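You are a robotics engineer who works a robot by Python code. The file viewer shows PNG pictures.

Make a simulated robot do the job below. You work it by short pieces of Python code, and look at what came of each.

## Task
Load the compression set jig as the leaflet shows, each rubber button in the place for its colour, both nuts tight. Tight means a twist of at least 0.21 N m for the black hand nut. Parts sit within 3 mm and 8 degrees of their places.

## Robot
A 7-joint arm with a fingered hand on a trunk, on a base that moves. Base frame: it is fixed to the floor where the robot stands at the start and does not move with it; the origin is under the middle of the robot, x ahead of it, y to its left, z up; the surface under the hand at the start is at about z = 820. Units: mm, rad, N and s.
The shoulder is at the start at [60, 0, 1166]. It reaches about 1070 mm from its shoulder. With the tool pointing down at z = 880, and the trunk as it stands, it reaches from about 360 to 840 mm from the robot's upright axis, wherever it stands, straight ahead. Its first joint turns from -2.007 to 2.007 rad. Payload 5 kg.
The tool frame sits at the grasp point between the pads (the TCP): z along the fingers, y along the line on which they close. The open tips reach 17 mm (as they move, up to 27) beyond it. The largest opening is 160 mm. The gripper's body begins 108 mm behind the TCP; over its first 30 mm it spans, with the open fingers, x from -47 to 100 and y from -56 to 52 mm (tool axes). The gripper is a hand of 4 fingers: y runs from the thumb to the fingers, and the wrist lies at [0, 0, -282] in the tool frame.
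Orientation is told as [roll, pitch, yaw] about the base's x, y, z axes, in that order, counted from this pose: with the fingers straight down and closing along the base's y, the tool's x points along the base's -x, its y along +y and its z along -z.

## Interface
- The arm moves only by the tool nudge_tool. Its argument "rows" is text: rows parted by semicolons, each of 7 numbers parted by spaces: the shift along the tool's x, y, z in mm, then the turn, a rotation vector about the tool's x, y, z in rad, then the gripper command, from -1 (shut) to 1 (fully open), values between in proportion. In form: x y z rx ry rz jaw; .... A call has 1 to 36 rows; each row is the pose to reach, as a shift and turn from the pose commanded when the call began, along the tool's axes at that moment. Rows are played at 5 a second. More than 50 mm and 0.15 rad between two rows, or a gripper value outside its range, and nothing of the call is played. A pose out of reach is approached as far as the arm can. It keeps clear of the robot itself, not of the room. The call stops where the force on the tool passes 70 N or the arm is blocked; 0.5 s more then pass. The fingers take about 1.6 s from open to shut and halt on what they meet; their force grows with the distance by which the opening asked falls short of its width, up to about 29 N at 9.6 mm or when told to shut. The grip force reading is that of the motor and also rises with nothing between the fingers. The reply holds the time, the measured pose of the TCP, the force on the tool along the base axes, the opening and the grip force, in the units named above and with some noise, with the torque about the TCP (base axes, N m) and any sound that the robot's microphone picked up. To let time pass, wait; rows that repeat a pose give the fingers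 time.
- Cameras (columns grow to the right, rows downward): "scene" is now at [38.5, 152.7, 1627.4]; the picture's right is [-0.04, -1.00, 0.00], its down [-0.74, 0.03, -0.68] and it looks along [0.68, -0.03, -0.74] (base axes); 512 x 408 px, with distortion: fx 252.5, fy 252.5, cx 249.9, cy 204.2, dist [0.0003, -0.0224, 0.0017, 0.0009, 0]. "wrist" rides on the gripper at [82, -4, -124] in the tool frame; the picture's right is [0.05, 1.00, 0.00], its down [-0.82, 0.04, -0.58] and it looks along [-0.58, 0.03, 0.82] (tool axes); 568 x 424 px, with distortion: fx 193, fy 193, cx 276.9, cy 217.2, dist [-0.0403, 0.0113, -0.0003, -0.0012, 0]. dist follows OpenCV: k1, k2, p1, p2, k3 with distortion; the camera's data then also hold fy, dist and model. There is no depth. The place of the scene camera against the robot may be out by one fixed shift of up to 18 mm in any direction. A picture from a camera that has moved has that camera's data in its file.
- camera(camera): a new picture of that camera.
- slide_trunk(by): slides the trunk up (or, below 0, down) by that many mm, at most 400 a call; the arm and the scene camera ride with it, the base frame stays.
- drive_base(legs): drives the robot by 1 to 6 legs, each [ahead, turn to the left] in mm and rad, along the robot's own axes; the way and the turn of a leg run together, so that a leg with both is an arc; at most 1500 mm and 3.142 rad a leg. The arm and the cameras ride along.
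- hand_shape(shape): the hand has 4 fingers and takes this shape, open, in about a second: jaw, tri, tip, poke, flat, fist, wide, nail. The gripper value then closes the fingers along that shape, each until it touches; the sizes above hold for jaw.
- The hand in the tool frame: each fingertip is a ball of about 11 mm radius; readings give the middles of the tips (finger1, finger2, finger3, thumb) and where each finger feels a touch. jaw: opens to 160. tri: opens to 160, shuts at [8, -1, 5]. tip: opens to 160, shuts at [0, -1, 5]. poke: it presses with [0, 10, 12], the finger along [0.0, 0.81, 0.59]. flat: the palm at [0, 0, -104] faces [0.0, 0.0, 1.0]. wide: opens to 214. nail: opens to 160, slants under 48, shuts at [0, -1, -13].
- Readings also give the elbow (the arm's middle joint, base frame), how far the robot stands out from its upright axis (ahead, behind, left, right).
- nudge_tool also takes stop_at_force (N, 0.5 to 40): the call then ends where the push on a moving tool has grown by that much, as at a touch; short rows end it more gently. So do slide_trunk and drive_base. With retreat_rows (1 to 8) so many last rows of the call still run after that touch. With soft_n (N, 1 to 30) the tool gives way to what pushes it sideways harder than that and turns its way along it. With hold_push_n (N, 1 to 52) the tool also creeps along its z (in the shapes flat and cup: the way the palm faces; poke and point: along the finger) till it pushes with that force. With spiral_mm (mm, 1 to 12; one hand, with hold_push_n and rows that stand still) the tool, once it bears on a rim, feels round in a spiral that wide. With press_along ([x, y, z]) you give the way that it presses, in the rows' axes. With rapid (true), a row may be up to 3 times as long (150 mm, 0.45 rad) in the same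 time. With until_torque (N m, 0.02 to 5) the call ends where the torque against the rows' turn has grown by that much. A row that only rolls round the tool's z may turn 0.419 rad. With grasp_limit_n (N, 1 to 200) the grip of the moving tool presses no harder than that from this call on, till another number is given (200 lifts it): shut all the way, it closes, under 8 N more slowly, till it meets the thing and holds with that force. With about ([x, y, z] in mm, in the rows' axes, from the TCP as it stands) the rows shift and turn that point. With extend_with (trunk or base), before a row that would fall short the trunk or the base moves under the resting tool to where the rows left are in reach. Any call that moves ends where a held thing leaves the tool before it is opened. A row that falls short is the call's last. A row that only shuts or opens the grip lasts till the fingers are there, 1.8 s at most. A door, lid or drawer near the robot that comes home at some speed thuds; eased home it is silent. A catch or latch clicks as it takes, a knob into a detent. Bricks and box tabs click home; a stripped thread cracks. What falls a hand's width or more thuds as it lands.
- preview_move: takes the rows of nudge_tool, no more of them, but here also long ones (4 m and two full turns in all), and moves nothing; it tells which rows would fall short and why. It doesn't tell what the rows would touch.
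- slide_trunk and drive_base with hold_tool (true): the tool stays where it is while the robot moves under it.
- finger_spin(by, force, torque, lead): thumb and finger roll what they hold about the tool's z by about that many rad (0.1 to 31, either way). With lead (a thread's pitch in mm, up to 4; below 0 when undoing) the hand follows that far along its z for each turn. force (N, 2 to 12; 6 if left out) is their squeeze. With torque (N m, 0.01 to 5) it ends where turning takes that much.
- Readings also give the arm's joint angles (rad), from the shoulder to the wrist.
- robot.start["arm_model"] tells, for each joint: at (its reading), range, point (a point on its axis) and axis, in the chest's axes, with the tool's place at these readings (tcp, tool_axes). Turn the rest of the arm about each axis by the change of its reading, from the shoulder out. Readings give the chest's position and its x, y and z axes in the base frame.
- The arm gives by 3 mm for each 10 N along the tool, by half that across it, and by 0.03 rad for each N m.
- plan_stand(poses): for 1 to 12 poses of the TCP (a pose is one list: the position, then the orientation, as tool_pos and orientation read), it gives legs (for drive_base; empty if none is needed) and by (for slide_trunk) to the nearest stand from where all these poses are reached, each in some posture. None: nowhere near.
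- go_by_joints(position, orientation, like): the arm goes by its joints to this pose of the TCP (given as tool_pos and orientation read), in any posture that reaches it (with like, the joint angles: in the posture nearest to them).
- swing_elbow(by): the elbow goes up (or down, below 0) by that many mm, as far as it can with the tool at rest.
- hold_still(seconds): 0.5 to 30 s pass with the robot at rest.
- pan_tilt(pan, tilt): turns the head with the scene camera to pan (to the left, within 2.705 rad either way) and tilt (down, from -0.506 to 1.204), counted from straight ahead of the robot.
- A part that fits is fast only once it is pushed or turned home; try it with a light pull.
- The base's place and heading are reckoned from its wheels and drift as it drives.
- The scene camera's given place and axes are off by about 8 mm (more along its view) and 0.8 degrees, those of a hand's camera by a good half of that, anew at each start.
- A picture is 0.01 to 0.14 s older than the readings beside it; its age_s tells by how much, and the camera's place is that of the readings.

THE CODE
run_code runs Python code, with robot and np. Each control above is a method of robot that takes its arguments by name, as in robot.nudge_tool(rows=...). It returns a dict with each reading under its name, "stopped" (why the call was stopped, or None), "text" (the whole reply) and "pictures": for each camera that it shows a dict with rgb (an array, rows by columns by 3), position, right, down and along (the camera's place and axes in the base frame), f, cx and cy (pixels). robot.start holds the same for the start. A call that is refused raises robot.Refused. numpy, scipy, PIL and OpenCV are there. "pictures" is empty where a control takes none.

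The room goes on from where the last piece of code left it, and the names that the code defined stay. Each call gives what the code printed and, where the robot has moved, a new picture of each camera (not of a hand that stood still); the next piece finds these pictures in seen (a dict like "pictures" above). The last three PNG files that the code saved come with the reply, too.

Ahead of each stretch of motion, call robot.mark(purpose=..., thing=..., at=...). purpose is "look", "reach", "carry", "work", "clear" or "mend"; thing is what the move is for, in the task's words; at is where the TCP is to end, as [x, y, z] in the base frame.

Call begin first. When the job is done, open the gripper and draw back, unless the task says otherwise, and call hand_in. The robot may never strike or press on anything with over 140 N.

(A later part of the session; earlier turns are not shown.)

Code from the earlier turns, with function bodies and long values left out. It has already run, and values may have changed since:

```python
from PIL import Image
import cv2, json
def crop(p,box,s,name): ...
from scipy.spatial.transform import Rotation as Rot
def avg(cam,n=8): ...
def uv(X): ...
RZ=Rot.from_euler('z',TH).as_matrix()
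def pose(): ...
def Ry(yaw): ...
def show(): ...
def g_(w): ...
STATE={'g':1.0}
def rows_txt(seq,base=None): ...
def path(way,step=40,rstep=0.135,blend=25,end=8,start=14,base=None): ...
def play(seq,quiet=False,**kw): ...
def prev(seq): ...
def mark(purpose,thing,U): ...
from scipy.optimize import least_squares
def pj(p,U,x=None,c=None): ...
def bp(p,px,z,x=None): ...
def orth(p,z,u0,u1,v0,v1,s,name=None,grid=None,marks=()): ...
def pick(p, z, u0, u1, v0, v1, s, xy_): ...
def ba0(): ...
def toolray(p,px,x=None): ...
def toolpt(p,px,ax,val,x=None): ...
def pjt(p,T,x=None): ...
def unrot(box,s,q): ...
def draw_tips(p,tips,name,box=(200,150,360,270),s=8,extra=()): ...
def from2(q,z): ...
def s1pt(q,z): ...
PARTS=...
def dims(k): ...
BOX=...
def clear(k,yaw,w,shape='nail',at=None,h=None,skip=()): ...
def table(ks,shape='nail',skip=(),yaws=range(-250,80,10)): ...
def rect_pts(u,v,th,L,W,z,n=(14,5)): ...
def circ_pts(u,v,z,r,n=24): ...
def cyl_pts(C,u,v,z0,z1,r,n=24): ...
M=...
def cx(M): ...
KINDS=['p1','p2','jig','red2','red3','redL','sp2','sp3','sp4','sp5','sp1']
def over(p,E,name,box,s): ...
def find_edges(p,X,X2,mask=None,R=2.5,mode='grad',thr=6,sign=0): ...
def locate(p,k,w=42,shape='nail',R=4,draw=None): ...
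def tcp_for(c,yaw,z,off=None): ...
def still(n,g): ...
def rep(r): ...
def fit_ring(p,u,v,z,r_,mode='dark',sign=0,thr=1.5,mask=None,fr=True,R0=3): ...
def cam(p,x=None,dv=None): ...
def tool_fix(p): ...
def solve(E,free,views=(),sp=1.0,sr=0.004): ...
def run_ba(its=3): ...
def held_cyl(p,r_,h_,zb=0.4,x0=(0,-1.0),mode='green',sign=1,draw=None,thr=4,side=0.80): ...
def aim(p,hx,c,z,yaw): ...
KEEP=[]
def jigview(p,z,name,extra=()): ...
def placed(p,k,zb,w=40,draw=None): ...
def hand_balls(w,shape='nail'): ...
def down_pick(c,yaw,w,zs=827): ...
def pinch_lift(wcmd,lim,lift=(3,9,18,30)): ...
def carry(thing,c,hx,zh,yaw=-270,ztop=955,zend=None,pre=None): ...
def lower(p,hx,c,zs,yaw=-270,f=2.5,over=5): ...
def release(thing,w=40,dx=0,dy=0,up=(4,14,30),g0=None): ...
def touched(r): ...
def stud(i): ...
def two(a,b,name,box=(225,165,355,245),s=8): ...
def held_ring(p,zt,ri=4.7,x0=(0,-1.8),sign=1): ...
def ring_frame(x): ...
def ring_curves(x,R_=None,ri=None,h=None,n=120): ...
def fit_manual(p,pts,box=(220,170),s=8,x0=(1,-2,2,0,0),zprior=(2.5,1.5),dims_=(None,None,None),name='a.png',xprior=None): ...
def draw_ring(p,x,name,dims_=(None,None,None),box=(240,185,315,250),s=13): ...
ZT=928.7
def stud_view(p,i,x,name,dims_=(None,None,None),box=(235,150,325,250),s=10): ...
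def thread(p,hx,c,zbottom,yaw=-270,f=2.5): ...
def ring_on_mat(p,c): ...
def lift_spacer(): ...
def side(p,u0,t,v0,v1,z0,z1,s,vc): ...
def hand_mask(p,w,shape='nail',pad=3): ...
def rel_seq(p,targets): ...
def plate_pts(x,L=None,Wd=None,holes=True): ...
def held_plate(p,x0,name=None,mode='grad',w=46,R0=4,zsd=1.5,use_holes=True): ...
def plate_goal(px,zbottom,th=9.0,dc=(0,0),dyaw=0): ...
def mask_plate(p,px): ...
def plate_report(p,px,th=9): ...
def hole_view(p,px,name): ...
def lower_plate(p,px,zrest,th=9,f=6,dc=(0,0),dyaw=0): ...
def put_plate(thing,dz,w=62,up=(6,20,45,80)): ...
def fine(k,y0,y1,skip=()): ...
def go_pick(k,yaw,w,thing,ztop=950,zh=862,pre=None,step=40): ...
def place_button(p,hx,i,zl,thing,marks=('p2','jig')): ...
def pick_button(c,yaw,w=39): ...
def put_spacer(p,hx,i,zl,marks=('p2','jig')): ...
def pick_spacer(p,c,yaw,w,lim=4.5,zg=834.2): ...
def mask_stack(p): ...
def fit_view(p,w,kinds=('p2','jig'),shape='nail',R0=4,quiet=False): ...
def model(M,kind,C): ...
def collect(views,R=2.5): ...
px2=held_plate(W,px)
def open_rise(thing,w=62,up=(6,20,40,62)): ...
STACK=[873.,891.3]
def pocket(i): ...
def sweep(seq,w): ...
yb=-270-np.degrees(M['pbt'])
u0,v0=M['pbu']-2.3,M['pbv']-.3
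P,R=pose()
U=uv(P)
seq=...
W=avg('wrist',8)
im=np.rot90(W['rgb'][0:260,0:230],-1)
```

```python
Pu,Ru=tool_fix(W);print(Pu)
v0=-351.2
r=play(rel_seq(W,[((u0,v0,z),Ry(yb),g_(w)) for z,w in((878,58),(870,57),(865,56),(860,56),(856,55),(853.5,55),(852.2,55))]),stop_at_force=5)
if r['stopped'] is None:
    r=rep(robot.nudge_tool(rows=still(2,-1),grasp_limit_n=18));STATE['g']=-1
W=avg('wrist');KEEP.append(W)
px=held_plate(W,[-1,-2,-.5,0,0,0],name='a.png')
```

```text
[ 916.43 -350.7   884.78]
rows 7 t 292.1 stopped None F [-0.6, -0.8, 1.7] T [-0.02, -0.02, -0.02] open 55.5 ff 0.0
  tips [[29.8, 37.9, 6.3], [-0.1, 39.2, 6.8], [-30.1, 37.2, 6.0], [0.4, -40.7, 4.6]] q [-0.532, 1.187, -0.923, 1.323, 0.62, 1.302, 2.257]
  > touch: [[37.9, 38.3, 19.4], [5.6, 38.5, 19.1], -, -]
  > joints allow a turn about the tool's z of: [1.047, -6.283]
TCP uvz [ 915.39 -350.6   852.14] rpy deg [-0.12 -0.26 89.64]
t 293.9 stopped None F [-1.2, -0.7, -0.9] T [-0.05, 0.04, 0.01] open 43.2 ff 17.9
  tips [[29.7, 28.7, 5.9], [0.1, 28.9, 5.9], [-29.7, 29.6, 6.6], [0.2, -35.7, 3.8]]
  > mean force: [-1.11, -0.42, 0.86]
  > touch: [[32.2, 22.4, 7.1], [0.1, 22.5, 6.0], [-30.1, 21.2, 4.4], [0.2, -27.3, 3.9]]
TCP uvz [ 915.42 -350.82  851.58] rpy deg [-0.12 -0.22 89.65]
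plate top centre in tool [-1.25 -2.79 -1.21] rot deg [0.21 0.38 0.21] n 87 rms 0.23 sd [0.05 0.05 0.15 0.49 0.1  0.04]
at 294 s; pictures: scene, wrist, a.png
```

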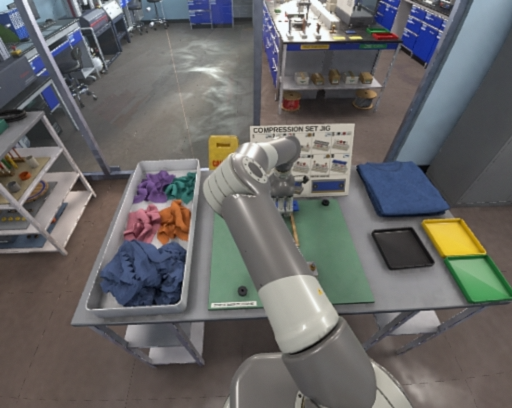

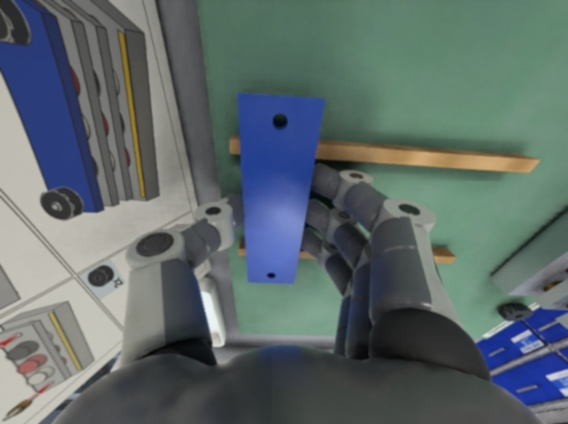

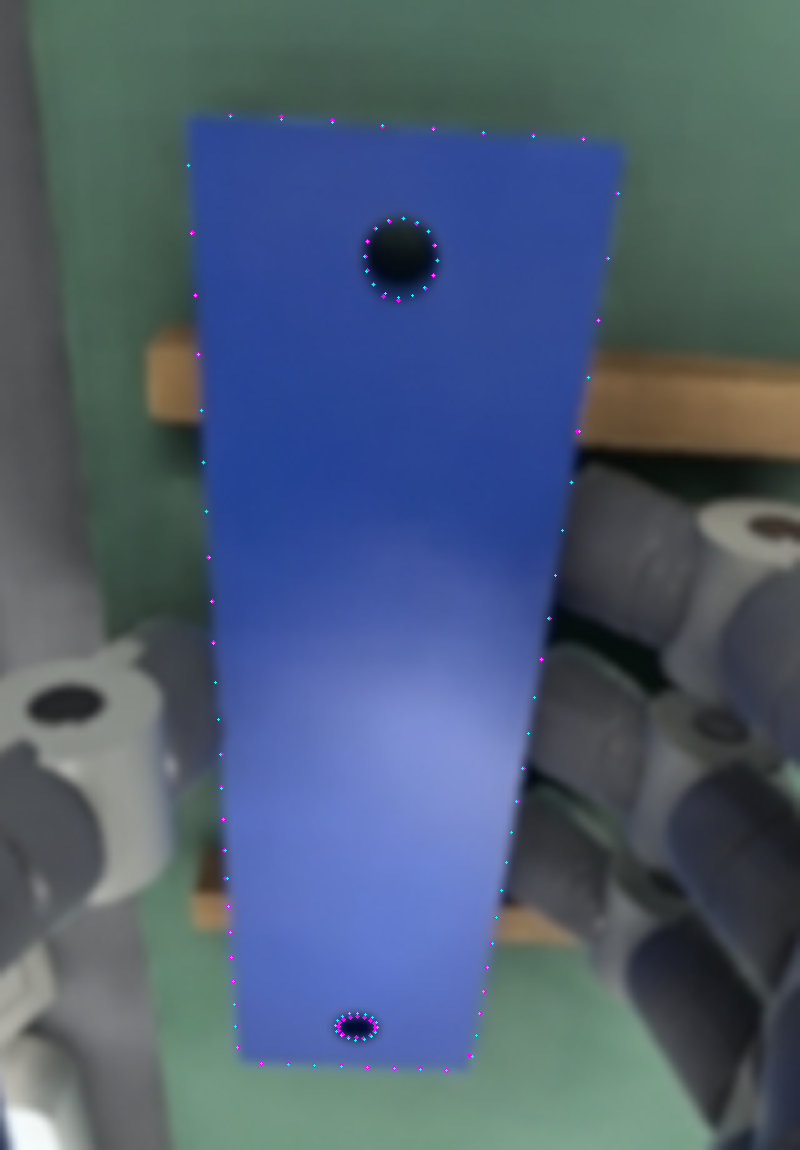

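```python
U,R=plate_goal(px,ZT+6);print(U)
P,R0=pose();U0=uv(P)
seq=path([((U0[0]-2,U0[1],880),R0,None),((U0[0]-60,U0[1],956),R0,None),((U[0],U[1],956),R,None),(U,R,None)],blend=15,step=35,start=6)
mark('carry','blue plate',(U[0],U[1],911))
r=play(seq);W=avg('wrist',8);KEEP.append(W)
BOX.pop('pb');LM=('top1','top2','jig')
px=held_plate(W,px,name='b.png');mask_plate(W,px);fit_view(W,46,LM,shape='jaw');plate_report(W,px);hole_view(W,px,'a.png')
```

```text
[ 614.07 -350.37  942.49]
rows 14 t 297.1 stopped None F [-0.9, 0.7, -5.2] T [-0.03, -0.01, 0.01] open 43.2 ff 18.0
  tips [[29.7, 28.7, 5.9], [0.1, 28.9, 5.9], [-29.7, 29.6, 6.6], [0.2, -35.7, 3.8]] q [-1.143, 0.578, -1.271, 2.37, 0.607, 0.909, 2.149]
  > touch: [[29.7, 20.6, 4.7], [-0.2, 21.5, 4.7], [-30.3, 21.0, 4.9], [1.0, -26.5, 3.9]]
  > joints allow a turn about the tool's z of: [1.92, -6.283]
TCP uvz [ 613.44 -349.89  942.76] rpy deg [  0.51   0.04 -29.33]
plate top centre in tool [-1.42 -3.08 -0.52] rot deg [-1.13  0.02  0.2 ] n 86 rms 0.26 sd [0.05 0.05 0.16 0.51 0.11 0.04]
view [ 1.64 -0.06 -0.39] [-0.12 -0.12 -0.  ] [('top1', 21, 0.1), ('top2', 21, 0.13), ('jig', 5, 0.2)]
hole 0 [ 618.59 -278.5   934.31] off [1.04 0.8 ]
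hole 1 [ 617.4  -418.5   933.51] off [1.2 0.5]
at 297 s; pictures: scene, wrist, b.png, a.png
```

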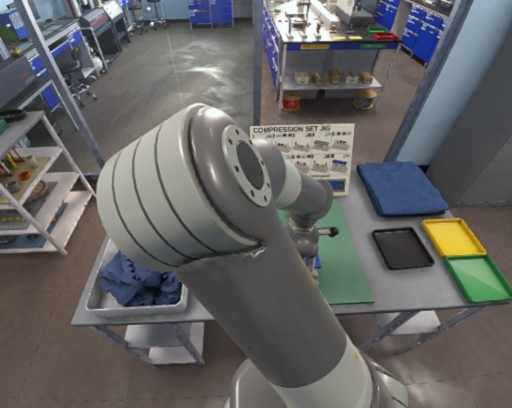

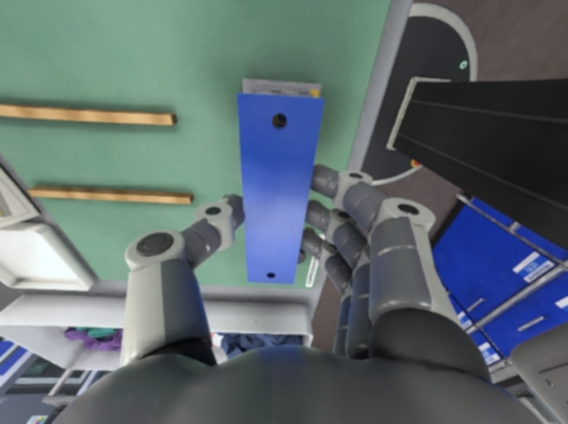

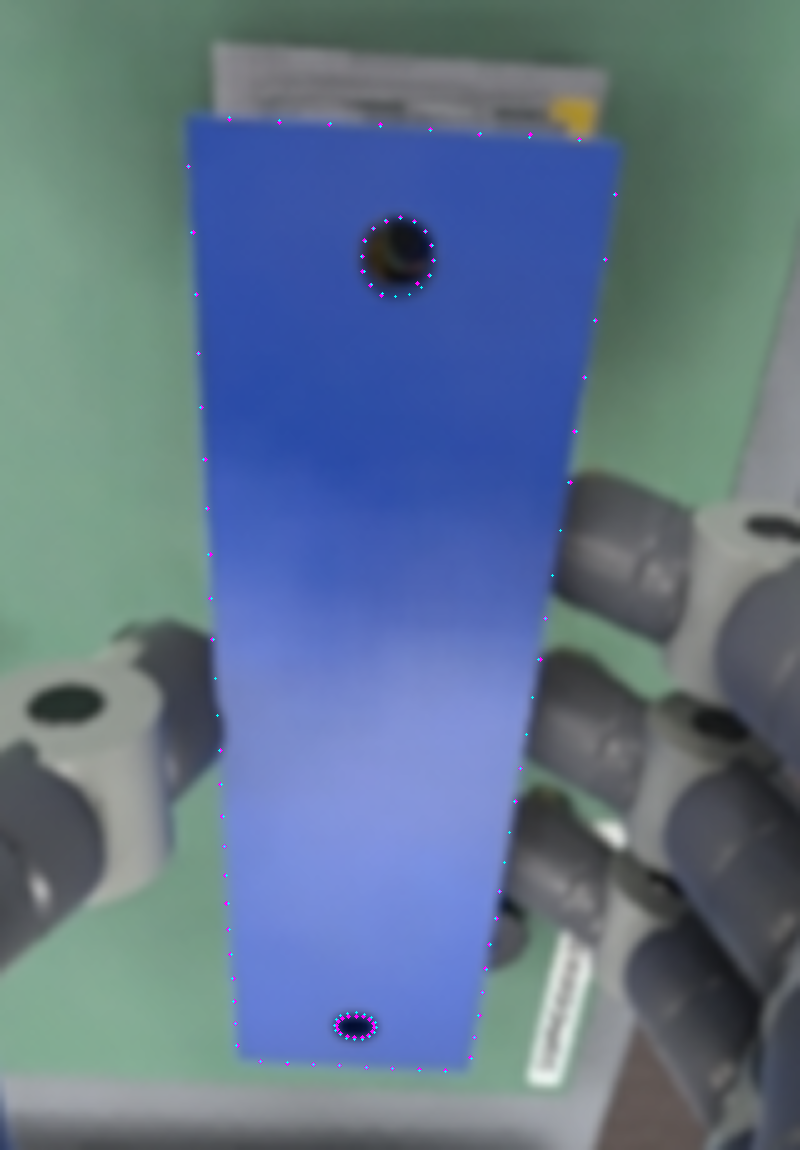

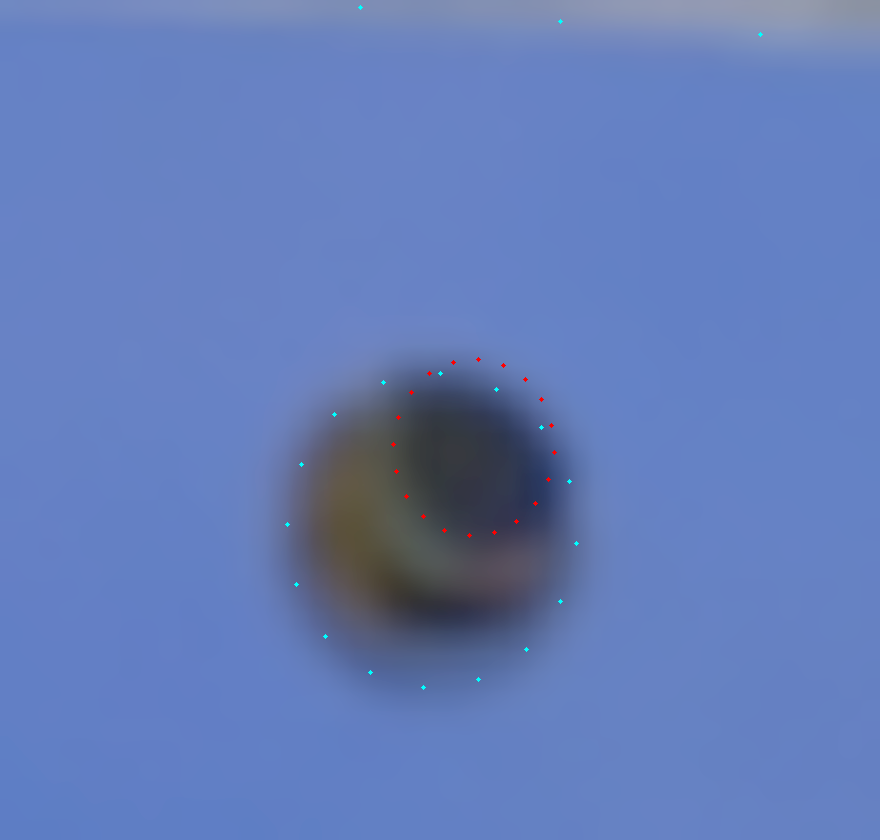

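```python
print(M['hb'])
r,W=lower_plate(W,px,900.5)
px2=held_plate(W,px,use_holes=False,name='b.png');mask_plate(W,px2);fit_view(W,46,LM,shape='jaw');plate_report(W,px2)
```

```text
11.270453396914915
shift [ 4.52 -1.22 -5.2 ]
Traceback (most recent call last):
  File "code121", line 2, in <module>
    r,W=lower_plate(W,px,900.5)
        ~~~~~~~~~~~^^^^^^^^^^^^
  File "code61", line 6, in lower_plate
    r=play(rel_seq(p,[((U[0],U[1],z),R,-1) for z in zs]),stop_at_force=f);q=avg('wrist');KEEP.append(q);return r,q
  File "code9", line 48, in play
    r=robot.nudge_tool(rows=rows_txt(seq),**kw); STATE['g']=seq[-1][2]; STATE['r']=r; LOG.append(r)
Refused: row 1 steps farther than a row can; nothing moved
at 297 s; pictures: scene, wrist
```

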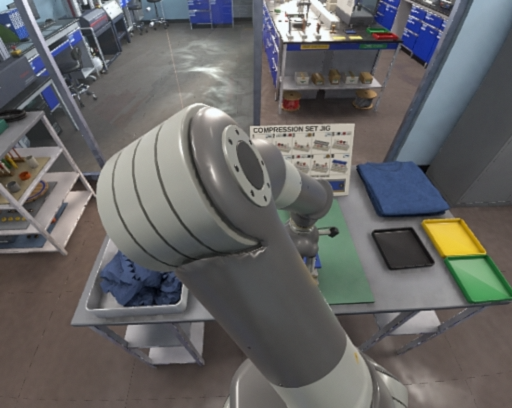

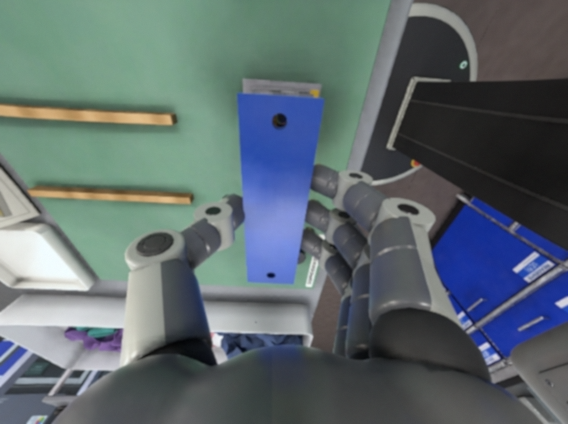

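```python
R0=np.diag([-1.,1,-1])
import types,dis
used={}
def names(code):
    o=set(i.argval for i in dis.get_instructions(code) if i.opname=='LOAD_GLOBAL')
    for c_ in code.co_consts:
        if isinstance(c_,types.CodeType): o|=names(c_)
    return o
for n_,f_ in list(globals().items()):
    if isinstance(f_,types.FunctionType) and f_.__globals__ is globals():
        for a_ in names(f_.__code__):
            if a_ in globals() and not callable(globals()[a_]): used.setdefault(a_,[]).append(n_)
print({a_:v_[:3] for a_,v_ in used.items()})
show();Pu,Ru=tool_fix(W);U,R=plate_goal(px,ZT);print(U-Pu,np.degrees(Rot.from_matrix((RZ@Ru).T@R).as_rotvec()))
```

```text
{'Image': ['crop', 'ortho', 'orth'], 'np': ['K', 'Rc', 'ray'], 'cv2': ['ray', 'proj', 'ortho'], 'robot': ['avg', 'note_mount', 'pose'], 'TH': ['uv', 'xy', 'ortho'], 'R0': ['Rt', 'eul'], 'MS': ['note_mount'], 'MR': ['tool_of', 'toolray', 'pjt'], 'MP': ['tool_of', 'toolray', 'pjt'], 'RZ': ['show', 'cam', 'clear'], 'STATE': ['path', 'play', 'rep'], 'LOG': ['play', 'rep'], 'DV': ['cam', 'solve', 'run_ba'], 'dis': ['names'], 'types': ['names'], 'W1': ['ba0'], 'OBS': ['ba0'], 'W2': ['ba0', 'from2'], 'CAL': ['toolray', 'pjt', 'draw_tips'], 'S1': ['s1pt'], 'PARTS': ['clear', 'locate', 'go_pick'], 'BOX': ['clear'], 'STUD': ['clear'], 'XM': ['collect', 'mask_plate', 'mask_stack'], 'KINDS': ['collect'], 'M': ['collect', 'solve', 'over'], 'VIEWS': ['run_ba'], 'PIN': ['tcp_for'], 'KEEP': ['go_pick', 'carry', 'lower'], 'HS': ['ring_curves'], 'RI': ['ring_curves'], 'RS': ['ring_curves'], 'ZT': ['stud_view', 'thread', 'hole_view'], 'TIP': ['stud_view', 'plate_goal', 'plate_report'], 'HP': ['plate_pts', 'plate_report'], 'RH': ['plate_pts'], 'STACK': ['mask_stack']}
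TCP uvz [ 613.44 -349.89  942.76] rpy deg [ 0.04 -0.48 89.71]
[-1.29 -0.6  -5.19] [-0.08  0.33  0.06]
at 297 s; pictures: none, as the robot has not moved
```

```python
r,W=lower_plate(W,px,900.8)
px2=held_plate(W,px,use_holes=False,name='b.png');mask_plate(W,px2);fit_view(W,46,LM,shape='jaw');plate_report(W,px2)
```

```text
shift [-1.29 -0.6  -5.19]
rows 12 t 300.0 stopped stopped in row 12: the force on the tool changed by as much as was asked; the commanded pose now lies on the row's line, as far along as the tool got F [3.7, 0.0, -5.9] T [-0.04, 0.03, 0.03] open 35.9 ff 18.1
  tips [[30.2, 24.6, 3.9], [0.3, 23.3, 6.0], [-29.9, 23.7, 6.3], [-0.5, -31.4, 3.3]] q [-1.047, 0.627, -1.152, 2.382, 0.737, 0.845, 2.08]
  > touch: [[33.6, 22.0, 10.0], [1.5, 22.0, 9.7], [-30.3, 21.9, -0.1], [-0.7, -25.0, 2.1]]
  > joints allow a turn about the tool's z of: [1.745, -6.283]
  > stopped in row 12: the force on the tool changed by as much as was asked; the commanded pose now lies on the row's line, as far along as the tool got
TCP uvz [ 613.53 -351.52  908.31] rpy deg [ 0.03 -0.44 89.61]
plate top centre in tool [-2.35 -2.5  -3.66] rot deg [-9.8   1.5   0.45] n 52 rms 0.26 sd [0.06 0.07 0.2  0.56 0.13 0.05]
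view [1.16 0.48 1.32] [ 0.02 -0.15  0.11] [('top1', 16, 0.09), ('top2', 21, 0.11), ('jig', 5, 0.24)]
hole 0 [ 616.4  -278.89  903.15] off [-1.15  0.41]
hole 1 [ 614.95 -418.86  905.75] off [-1.25  0.14]
at 300 s; pictures: scene, wrist, b.png
```

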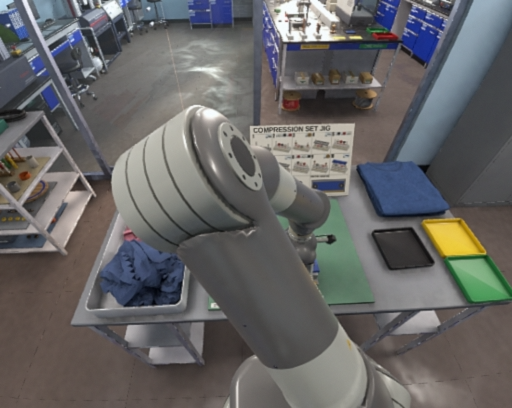

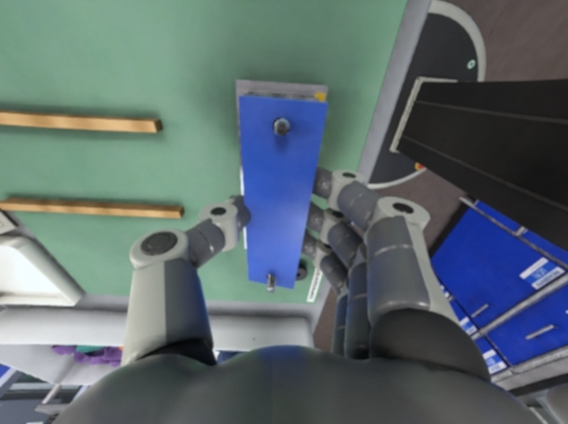

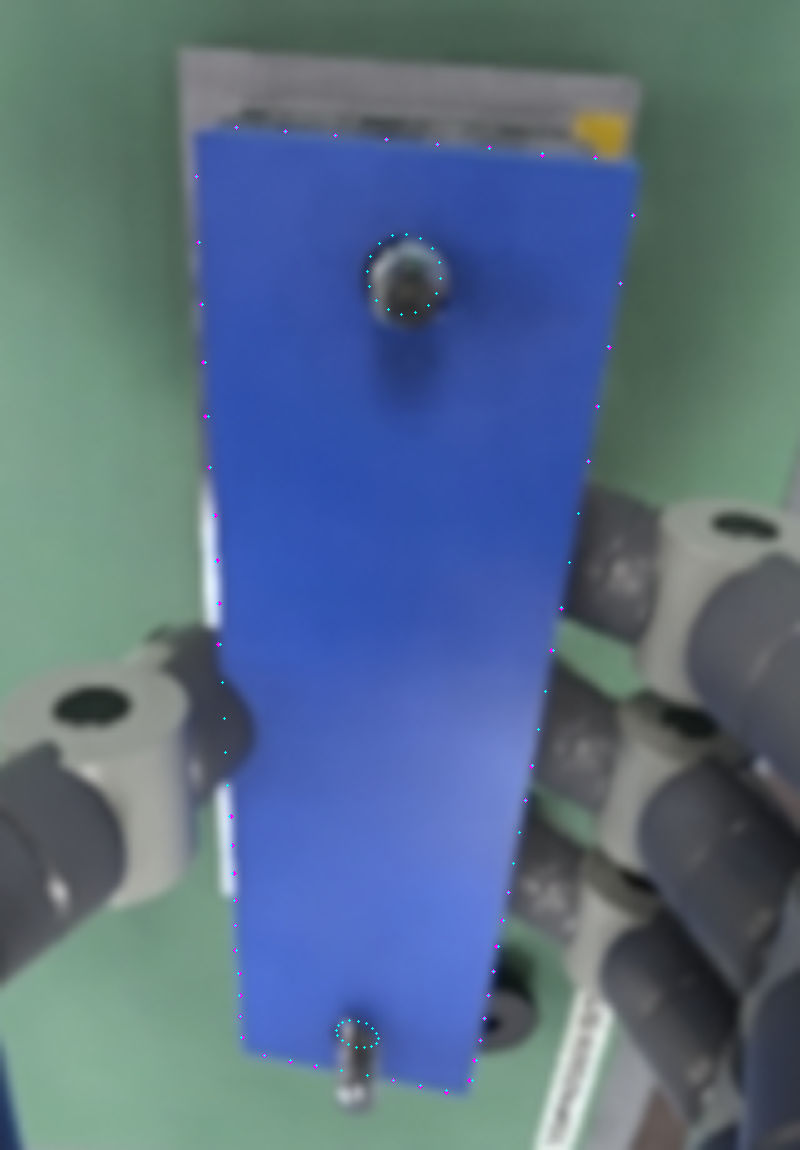

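```python
P=uv(pose()[0]);mark('clear','blue plate',(P[0],P[1],P[2]+55))
r=rep(robot.nudge_tool(rows='; '.join('0 0 0 0 0 0 %.4f'%g_(w) for w in(40,45,50,56,64))));STATE['g']=g_(64)
W=avg('wrist');KEEP.append(W)
px3=held_plate(W,[-1.4,-2.5,-1.5,0,0,0],use_holes=False,name='b.png',w=64);mask_plate(W,px3);fit_view(W,64,LM,shape='jaw');plate_report(W,px3)
```

```text
t 302.1 stopped None F [-0.7, 0.4, 0.4] T [0.03, 0.01, 0.03] open 63.5 ff 0.0
  tips [[30.3, 42.2, 5.5], [0.2, 42.6, 7.3], [-29.6, 42.3, 7.5], [0.1, -44.6, 4.0]]
  > mean force: [0.64, -0.04, -0.9]
TCP uvz [ 612.32 -351.23  909.28] rpy deg [ 0.01 -0.28 89.68]
plate top centre in tool [-2.17 -2.65 -0.48] rot deg [ 0.2  -0.14  0.27] n 56 rms 0.22 sd [0.06 0.06 0.16 0.59 0.12 0.05]
view [1.15 0.48 0.64] [ 0.02 -0.09  0.04] [('top1', 13, 0.1), ('top2', 21, 0.11), ('jig', 5, 0.14)]
hole 0 [ 616.85 -278.53  901.96] off [-0.7   0.77]
hole 1 [ 615.51 -418.52  900.88] off [-0.69  0.48]
at 302 s; pictures: scene, wrist, b.png
```

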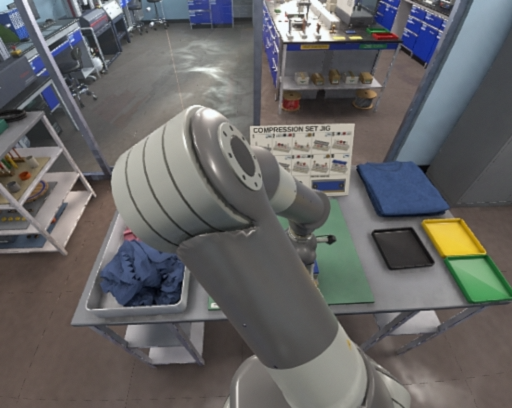

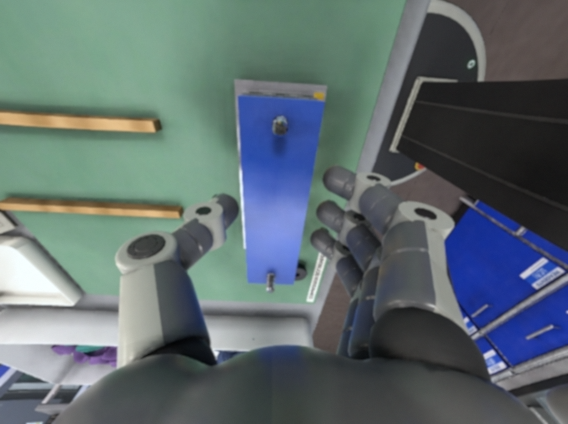

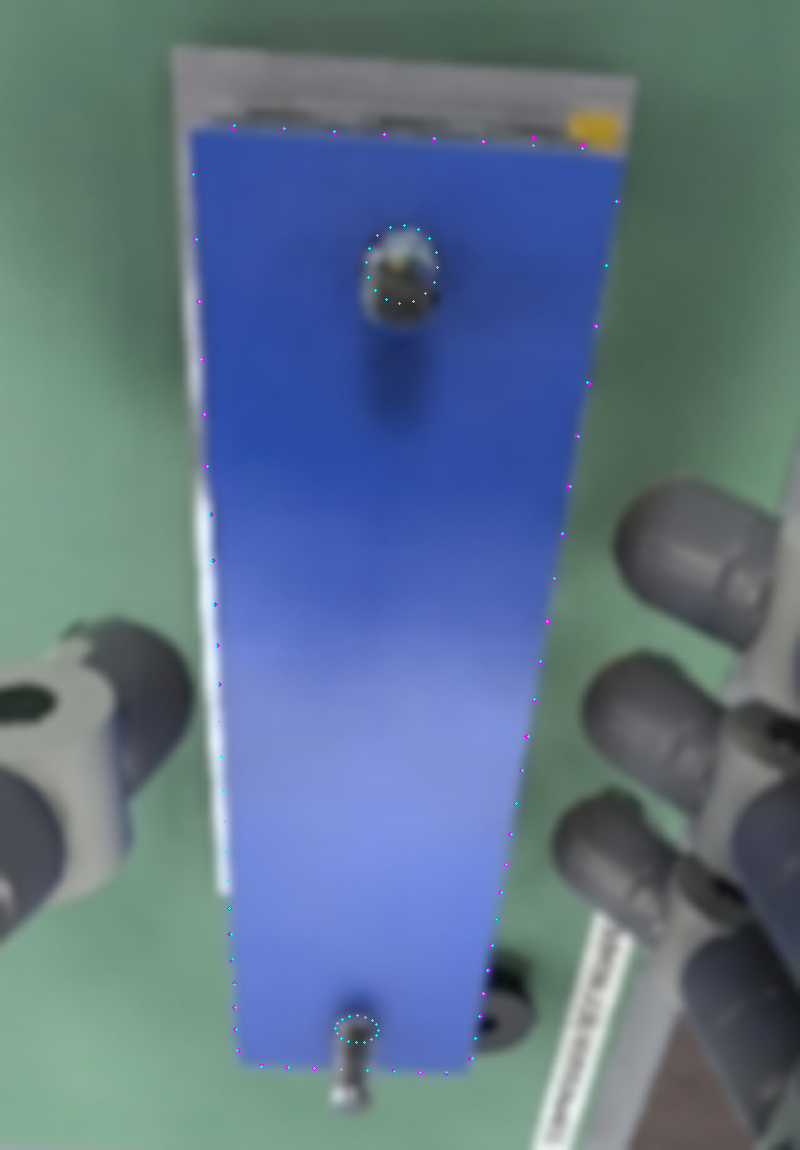

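```python
STACK.append(910.4);ZP=910.4
BOX['stack']=(593,641,-433,-266,80)
print({k_:M[k_] for k_ in M if 'n' in k_})
def best_views(c,n=12,pics=None):
    L=[];X=np.array([c[0],c[1],M['zm']+8])
    for i,p in enumerate(pics or KEEP):
        try: C,Rr=cam(p)
        except Exception: continue
        Y=(X-C)@Rr
        if Y[2]<20 or p['rgb'].shape[1]!=568: continue
        a=pj(p,X)[0]
        if not(25<a[0]<543 and 20<a[1]<340): continue
        sc=np.linalg.norm(pj(p,X+[0,0,1])[0]-a);d=np.linalg.norm(X-C)
        L.append((sc,i,a,d,np.degrees(np.arcsin((C[2]-X[2])/d))))
    L.sort(key=lambda z:-z[0]);return L[:n]
tiles=[]
for sc,i,a,d,el in best_views(PARTS['nutA'],24):
    p=KEEP[i];x0,y0=int(a[0])-35,int(a[1])-35
    t_=cv2.getRectSubPix(p['rgb'],(70,70),(float(a[0]),float(a[1])))
    t_=cv2.resize(t_,None,fx=3,fy=3,interpolation=cv2.INTER_CUBIC);t_=(255*(t_/255.)**.6).astype(np.uint8)
    cv2.putText(t_,'%d d%d e%d'%(i,d,el),(3,14),0,.5,(255,255,0),1);tiles.append(t_)
while len(tiles)%6: tiles.append(tiles[0]*0)
Image.fromarray(np.vstack([np.hstack(tiles[j:j+6]) for j in range(0,len(tiles),6)])).save('a.png')
```

```text
{'nutAu': 575.8, 'nutAv': -197.8, 'nutBu': 938.1, 'nutBv': -558.2}
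at 302 s; pictures: a.png
```

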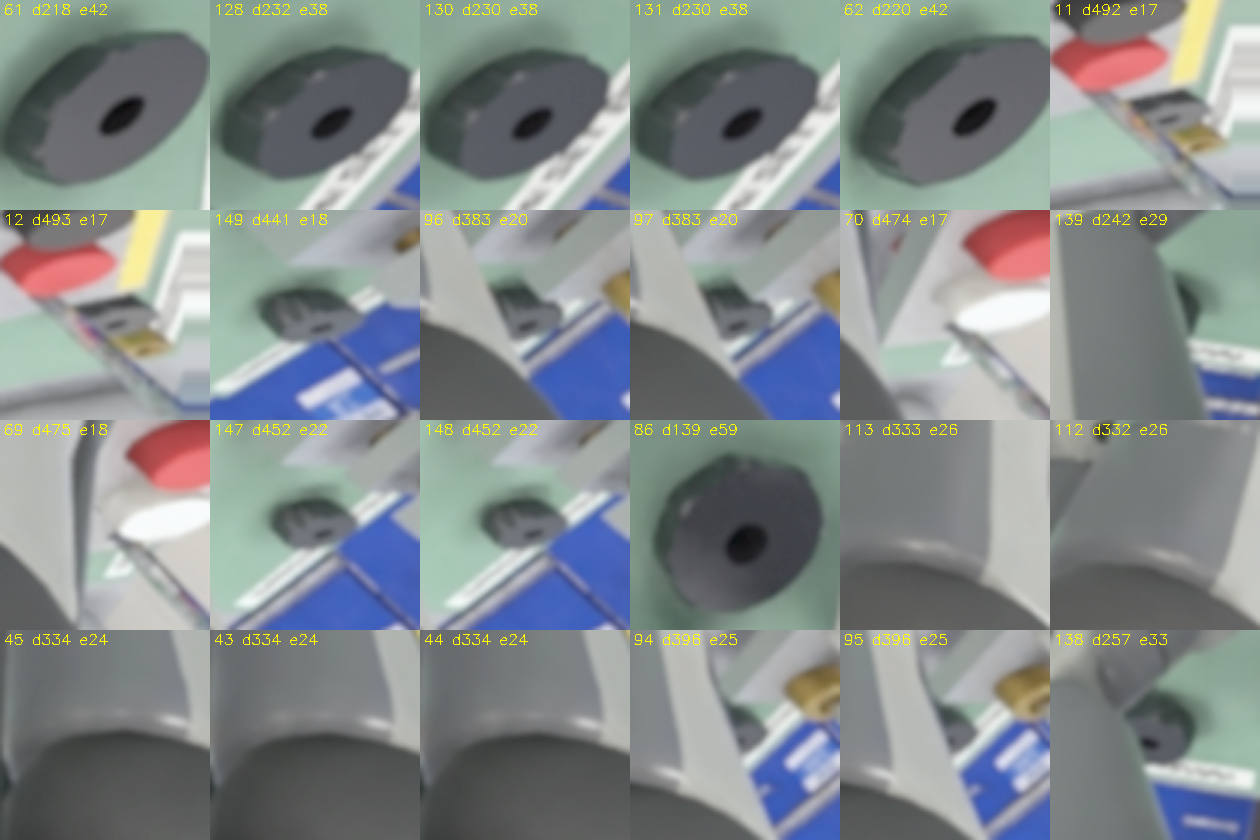

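```python
def nut_tiles(ids,c,Rn_,h,rh,name,half=45,s=5,zb=None,pics=None):
    zb=M['zm'] if zb is None else zb;T=[]
    for i in ids:
        p=KEEP[i] if isinstance(i,int) else i
        a=np.round(pj(p,[c[0],c[1],zb+8])[0]).astype(int);x0,y0=a[0]-half,a[1]-half
        big=cv2.copyMakeBorder(p['rgb'],60,60,60,60,cv2.BORDER_CONSTANT)
        t_=cv2.resize(big[y0+60:y0+60+2*half,x0+60:x0+60+2*half],None,fx=s,fy=s,interpolation=cv2.INTER_CUBIC);t_=(255*(t_/255.)**.6).astype(np.uint8)
        if Rn_:
          for z,rr,col in((zb,Rn_,(255,0,255)),(zb+h,Rn_,(0,255,255)),(zb+h,rh,(255,255,0))):
            for b_ in pj(p,circ_pts(c[0],c[1],z,rr,36 if rr>8 else 14)[0]): cv2.circle(t_,(int((b_[0]-x0+.5)*s),int((b_[1]-y0+.5)*s)),1,col,-1)
        T.append(t_)
    while len(T)%3 and len(T)>3: T.append(T[0]*0)
    Image.fromarray(np.vstack([np.hstack(T[j:j+3]) for j in range(0,len(T),3)])).save(name)
nut_tiles([61,128,86,138,149,147],PARTS['nutA'],16.5,13,3.5,'a.png')
```

```text
at 302 s; pictures: a.png
```

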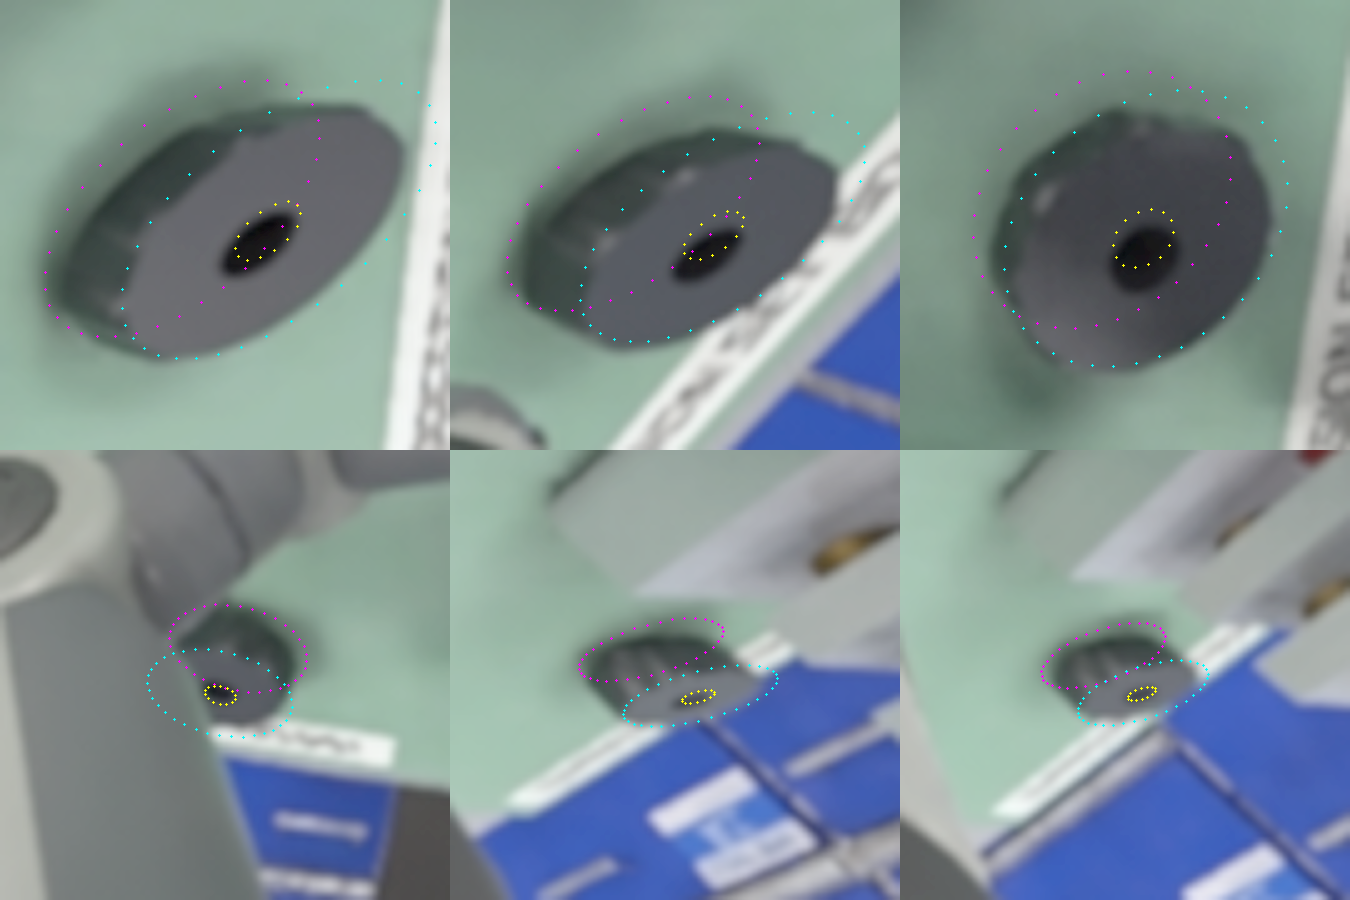

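```python
def tile_px(i,c,xy_,half=45,s=5):
    a=np.round(pj(KEEP[i],[c[0],c[1],M['zm']+8])[0]).astype(int);return np.array(xy_)/s+a-half-.5
c=PARTS['nutA'];obs=[(61,(259,245)),(128,(707-450,256)),(86,(1145-900,259)),(138,(220,693-450)),(149,(693-450,698-450)),(147,(1137-900,697-450))]
ob=[(KEEP[i],tile_px(i,c,a)) for i,a in obs]
s_=least_squares(lambda X:np.concatenate([pj(p,X)[0]-a for p,a in ob]),[*c,844]);print(s_.x,s_.x[2]-M['zm'],s_.fun)
cA=s_.x[:2]
nut_tiles([61,128,86,138,149,147],cA,15,s_.x[2]-M['zm'],3.5,'a.png')
```

```text
[ 575.93 -195.82  844.18] 12.98285512548432 [ 1.4   0.07 -1.02 -1.38 -0.73 -0.75 -1.61  0.1  -0.26  0.52 -0.09  0.16]
at 302 s; pictures: a.png
```

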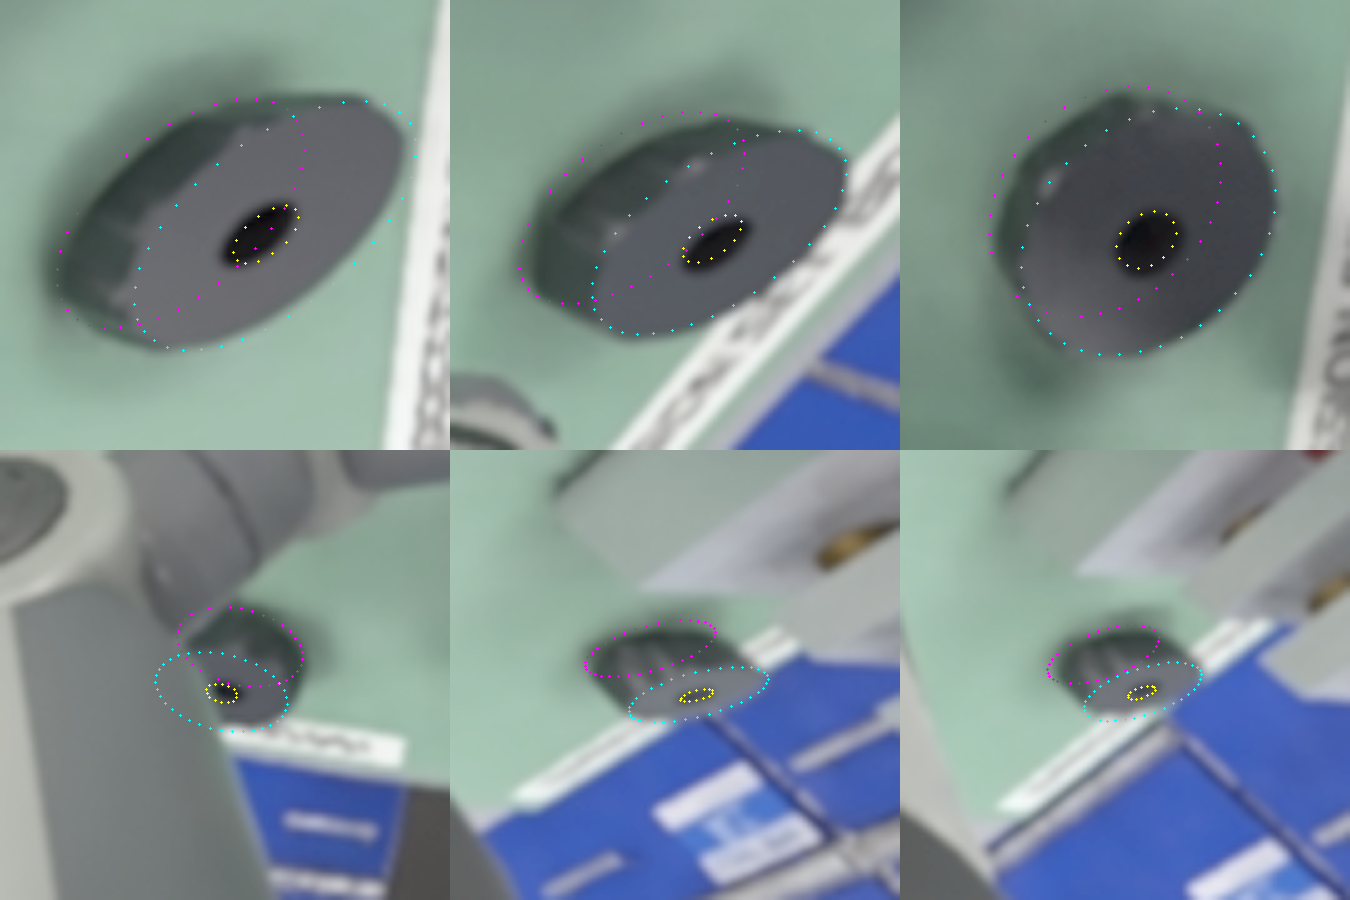

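```python
PARTS['nutA']=[575.9,-196.0]
def dims(k): return (10.5,9.4) if k.startswith('sp') else (15.5,13) if k.startswith('nut') else (14.5,12.5)
table(['nutA','nutB'],yaws=range(-340,-60,10))
print(KINDS.keys() if hasattr(KINDS,'keys') else KINDS)
print(robot.start['arm_model'])
```

```text
      -340 -330 -320 -310 -300 -290 -280 -270 -260 -250 -240 -230 -220 -210 -200 -190 -180 -170 -160 -150 -140 -130 -120 -110 -100  -90  -80  -70
nutA   -19  -13   -6    3   14   26   30   24   12    6    6   13   18    7   -5  -16  -17  -17  -19  -16  -17  -17  -16   -4   11   24   30   30
nutB    16   10    3   -3   -9  -12  -13  -14  -13  -12   -9   -3    3   -6   -1   -5   -5   -8  -14  -15  -16  -16  -17  -17  -17  -16  -17  -17
['p1', 'p2', 'jig', 'red2', 'red3', 'redL', 'sp2', 'sp3', 'sp4', 'sp5', 'sp1']
{'at': [-0.07575, 0.3262, 0.20281, 1.72404, -0.43371, 1.29399, -1.63101], 'range': [[-1.95477, 1.95477], [-0.31416, 2.70526], [-2.56563, 2.56563], [0.03491, 2.56563], [-2.86234, 2.86234], [-2.86234, 2.86234], [-3.00197, 3.00197]], 'point': [[59.9, -0.1, -99.9], [59.9, -0.1, 0.1], [97.0, 2.7, 110.0], [219.5, 20.0, 354.1], [344.5, 55.8, 332.0], [571.9, 126.4, 210.5], [571.9, 126.4, 140.5]], 'axis': [[0.0, 0.0001, -1.0], [-0.0757, 0.9971, 0.0001], [0.3195, 0.0242, 0.9473], [-0.2643, 0.9623, 0.0646], [0.8505, 0.2642, -0.4548], [0.0522, 0.8645, -0.4999], [0.0003, 0.0003, -1.0]], 'slides': [False, False, False, False, False, False, False], 'tcp': [572.0, 126.5, -71.3], 'tool_axes': [[-1.0, 0.0, -0.0003], [0.0, 1.0, 0.0003], [0.0003, 0.0003, -1.0]]}
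at 302 s; pictures: none, as the robot has not moved
```

```python
YN=-272;k='nutA'
P,R=pose();U=uv(P);t=tcp_for(PARTS[k],YN,864)
seq=path([((U[0],U[1],958),R,64),((t[0],t[1]-40,958),Ry(YN),100),((t[0],t[1],945),Ry(YN),140)],blend=15,start=8)
seq2=path([(t,Ry(YN),39),((t[0],t[1],830),Ry(YN),39)],base=(seq[-1][0],seq[-1][1]))
tx=robot.preview_move(rows=rows_txt(seq+seq2))['text'];print(tx)
assert tx.startswith('every row')
mark('reach','black hand nut',(t[0],t[1],831))
r=play(seq)
rep(robot.hand_shape(shape='nail'));STATE['g']=1.0
r=play(path([((t[0],t[1],895),Ry(YN),39),(t,Ry(YN),39)],step=16,start=10))
W=avg('wrist',8);KEEP.append(W)
fit_view(W,39,LM)
print(fit_ring(W,*PARTS[k],M['zm']+13,3.5,'lum',1,3,R0=3))
nut_tiles([W],PARTS[k],15,13,3.5,'a.png',half=35,s=12)
```

```text
every row is in reach
fingertips at the last pose, as now bent (base frame): [[574.0, 67.0, 824.0], [560.0, 93.0, 823.0], [547.0, 120.0, 823.0], [638.0, 133.0, 826.0]]
rows 8 t 304.2 stopped None F [0.3, 0.1, 0.0] T [-0.03, 0.02, 0.01] open 124.9 ff 0.0
  tips [[30.1, 77.3, 5.7], [-0.3, 77.4, 6.3], [-30.3, 78.3, 5.6], [0.3, -79.1, 4.6]] q [-1.644, 0.667, -1.353, 2.367, 0.654, 1.004, 2.531]
  > joints allow a turn about the tool's z of: [1.571, -6.283]
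TCP uvz [ 576.08 -193.7   945.09] rpy deg [ 0.31  0.01 88.08]
t 305.1 stopped None F [-0.5, 1.2, 0.0] T [-0.03, 0.03, 0.0] open 160.0 ff 0.0
  tips [[29.8, 122.4, -11.9], [0.6, 91.0, 5.5], [-30.1, 119.6, -11.1], [0.4, -92.9, 3.7]]
TCP uvz [ 576.02 -193.79  945.14] rpy deg [ 0.31 -0.1  88.08]
rows 6 t 306.8 stopped None F [1.5, -0.4, -0.8] T [-0.02, -0.01, -0.03] open 84.6 ff 0.0
  tips [[29.8, 122.4, -11.9], [0.0, 44.1, 3.2], [-29.9, 124.5, -15.2], [-1.2, -61.0, 4.3]] q [-1.447, 0.789, -1.087, 2.391, 0.988, 0.853, 2.37]
  > joints allow a turn about the tool's z of: [1.222, -6.283]
TCP uvz [ 574.07 -197.73  863.7 ] rpy deg [-0.17  0.04 87.54]
Traceback (most recent call last):
  File "code26", line 4, in fit_view
    E=collect([(p,w,shape,list(kinds))],R0 if it==0 else 2); rs=solve(E,[],[p])
                                                                ~~~~~^^^^^^^^^^
  File "code24", line 26, in solve
    s=least_squares(full,x0,x_scale='jac'); M.update(zip(free,s.x[:nf])); CAL['x']=cx(M)
  File "code24", line 22, in full
    e=res(x); e=np.sign(e)*np.sqrt(2*(np.sqrt(1+e*e)-1))
  File "code24", line 20, in res
    return np.concatenate(out)
           ~~~~~~~~~~~~~~^^^^^
ValueError: need at least one array to concatenate
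at 307 s; pictures: scene, wrist
```

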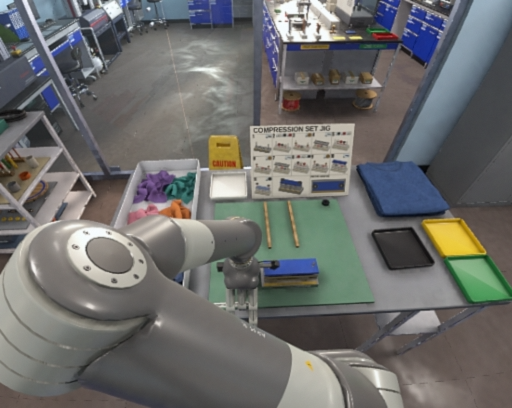

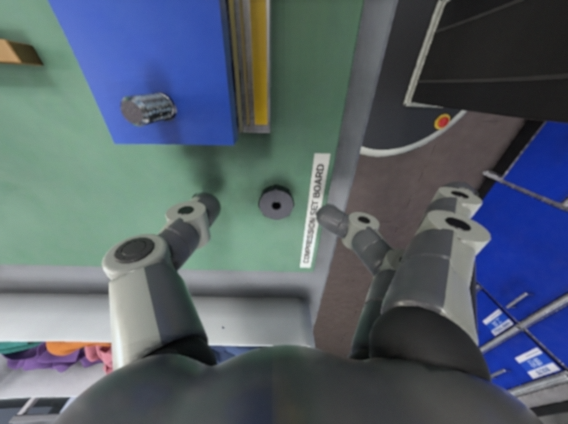

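```python
W=avg('wrist',12);KEEP.append(W)
print(fit_ring(W,*PARTS[k],M['zm']+13,3.5,'lum',1,3,R0=3))
nut_tiles([W],PARTS[k],15,13,3.5,'a.png',half=35,s=12)
crop(W,(105,75,195,140),12,'b.png')
crop(W,(205,0,295,150),7,'c.png')
```

```text
(array([ 575.82, -196.36,    3.67]), 36, 0.07)
at 308 s; pictures: a.png, b.png, c.png
```

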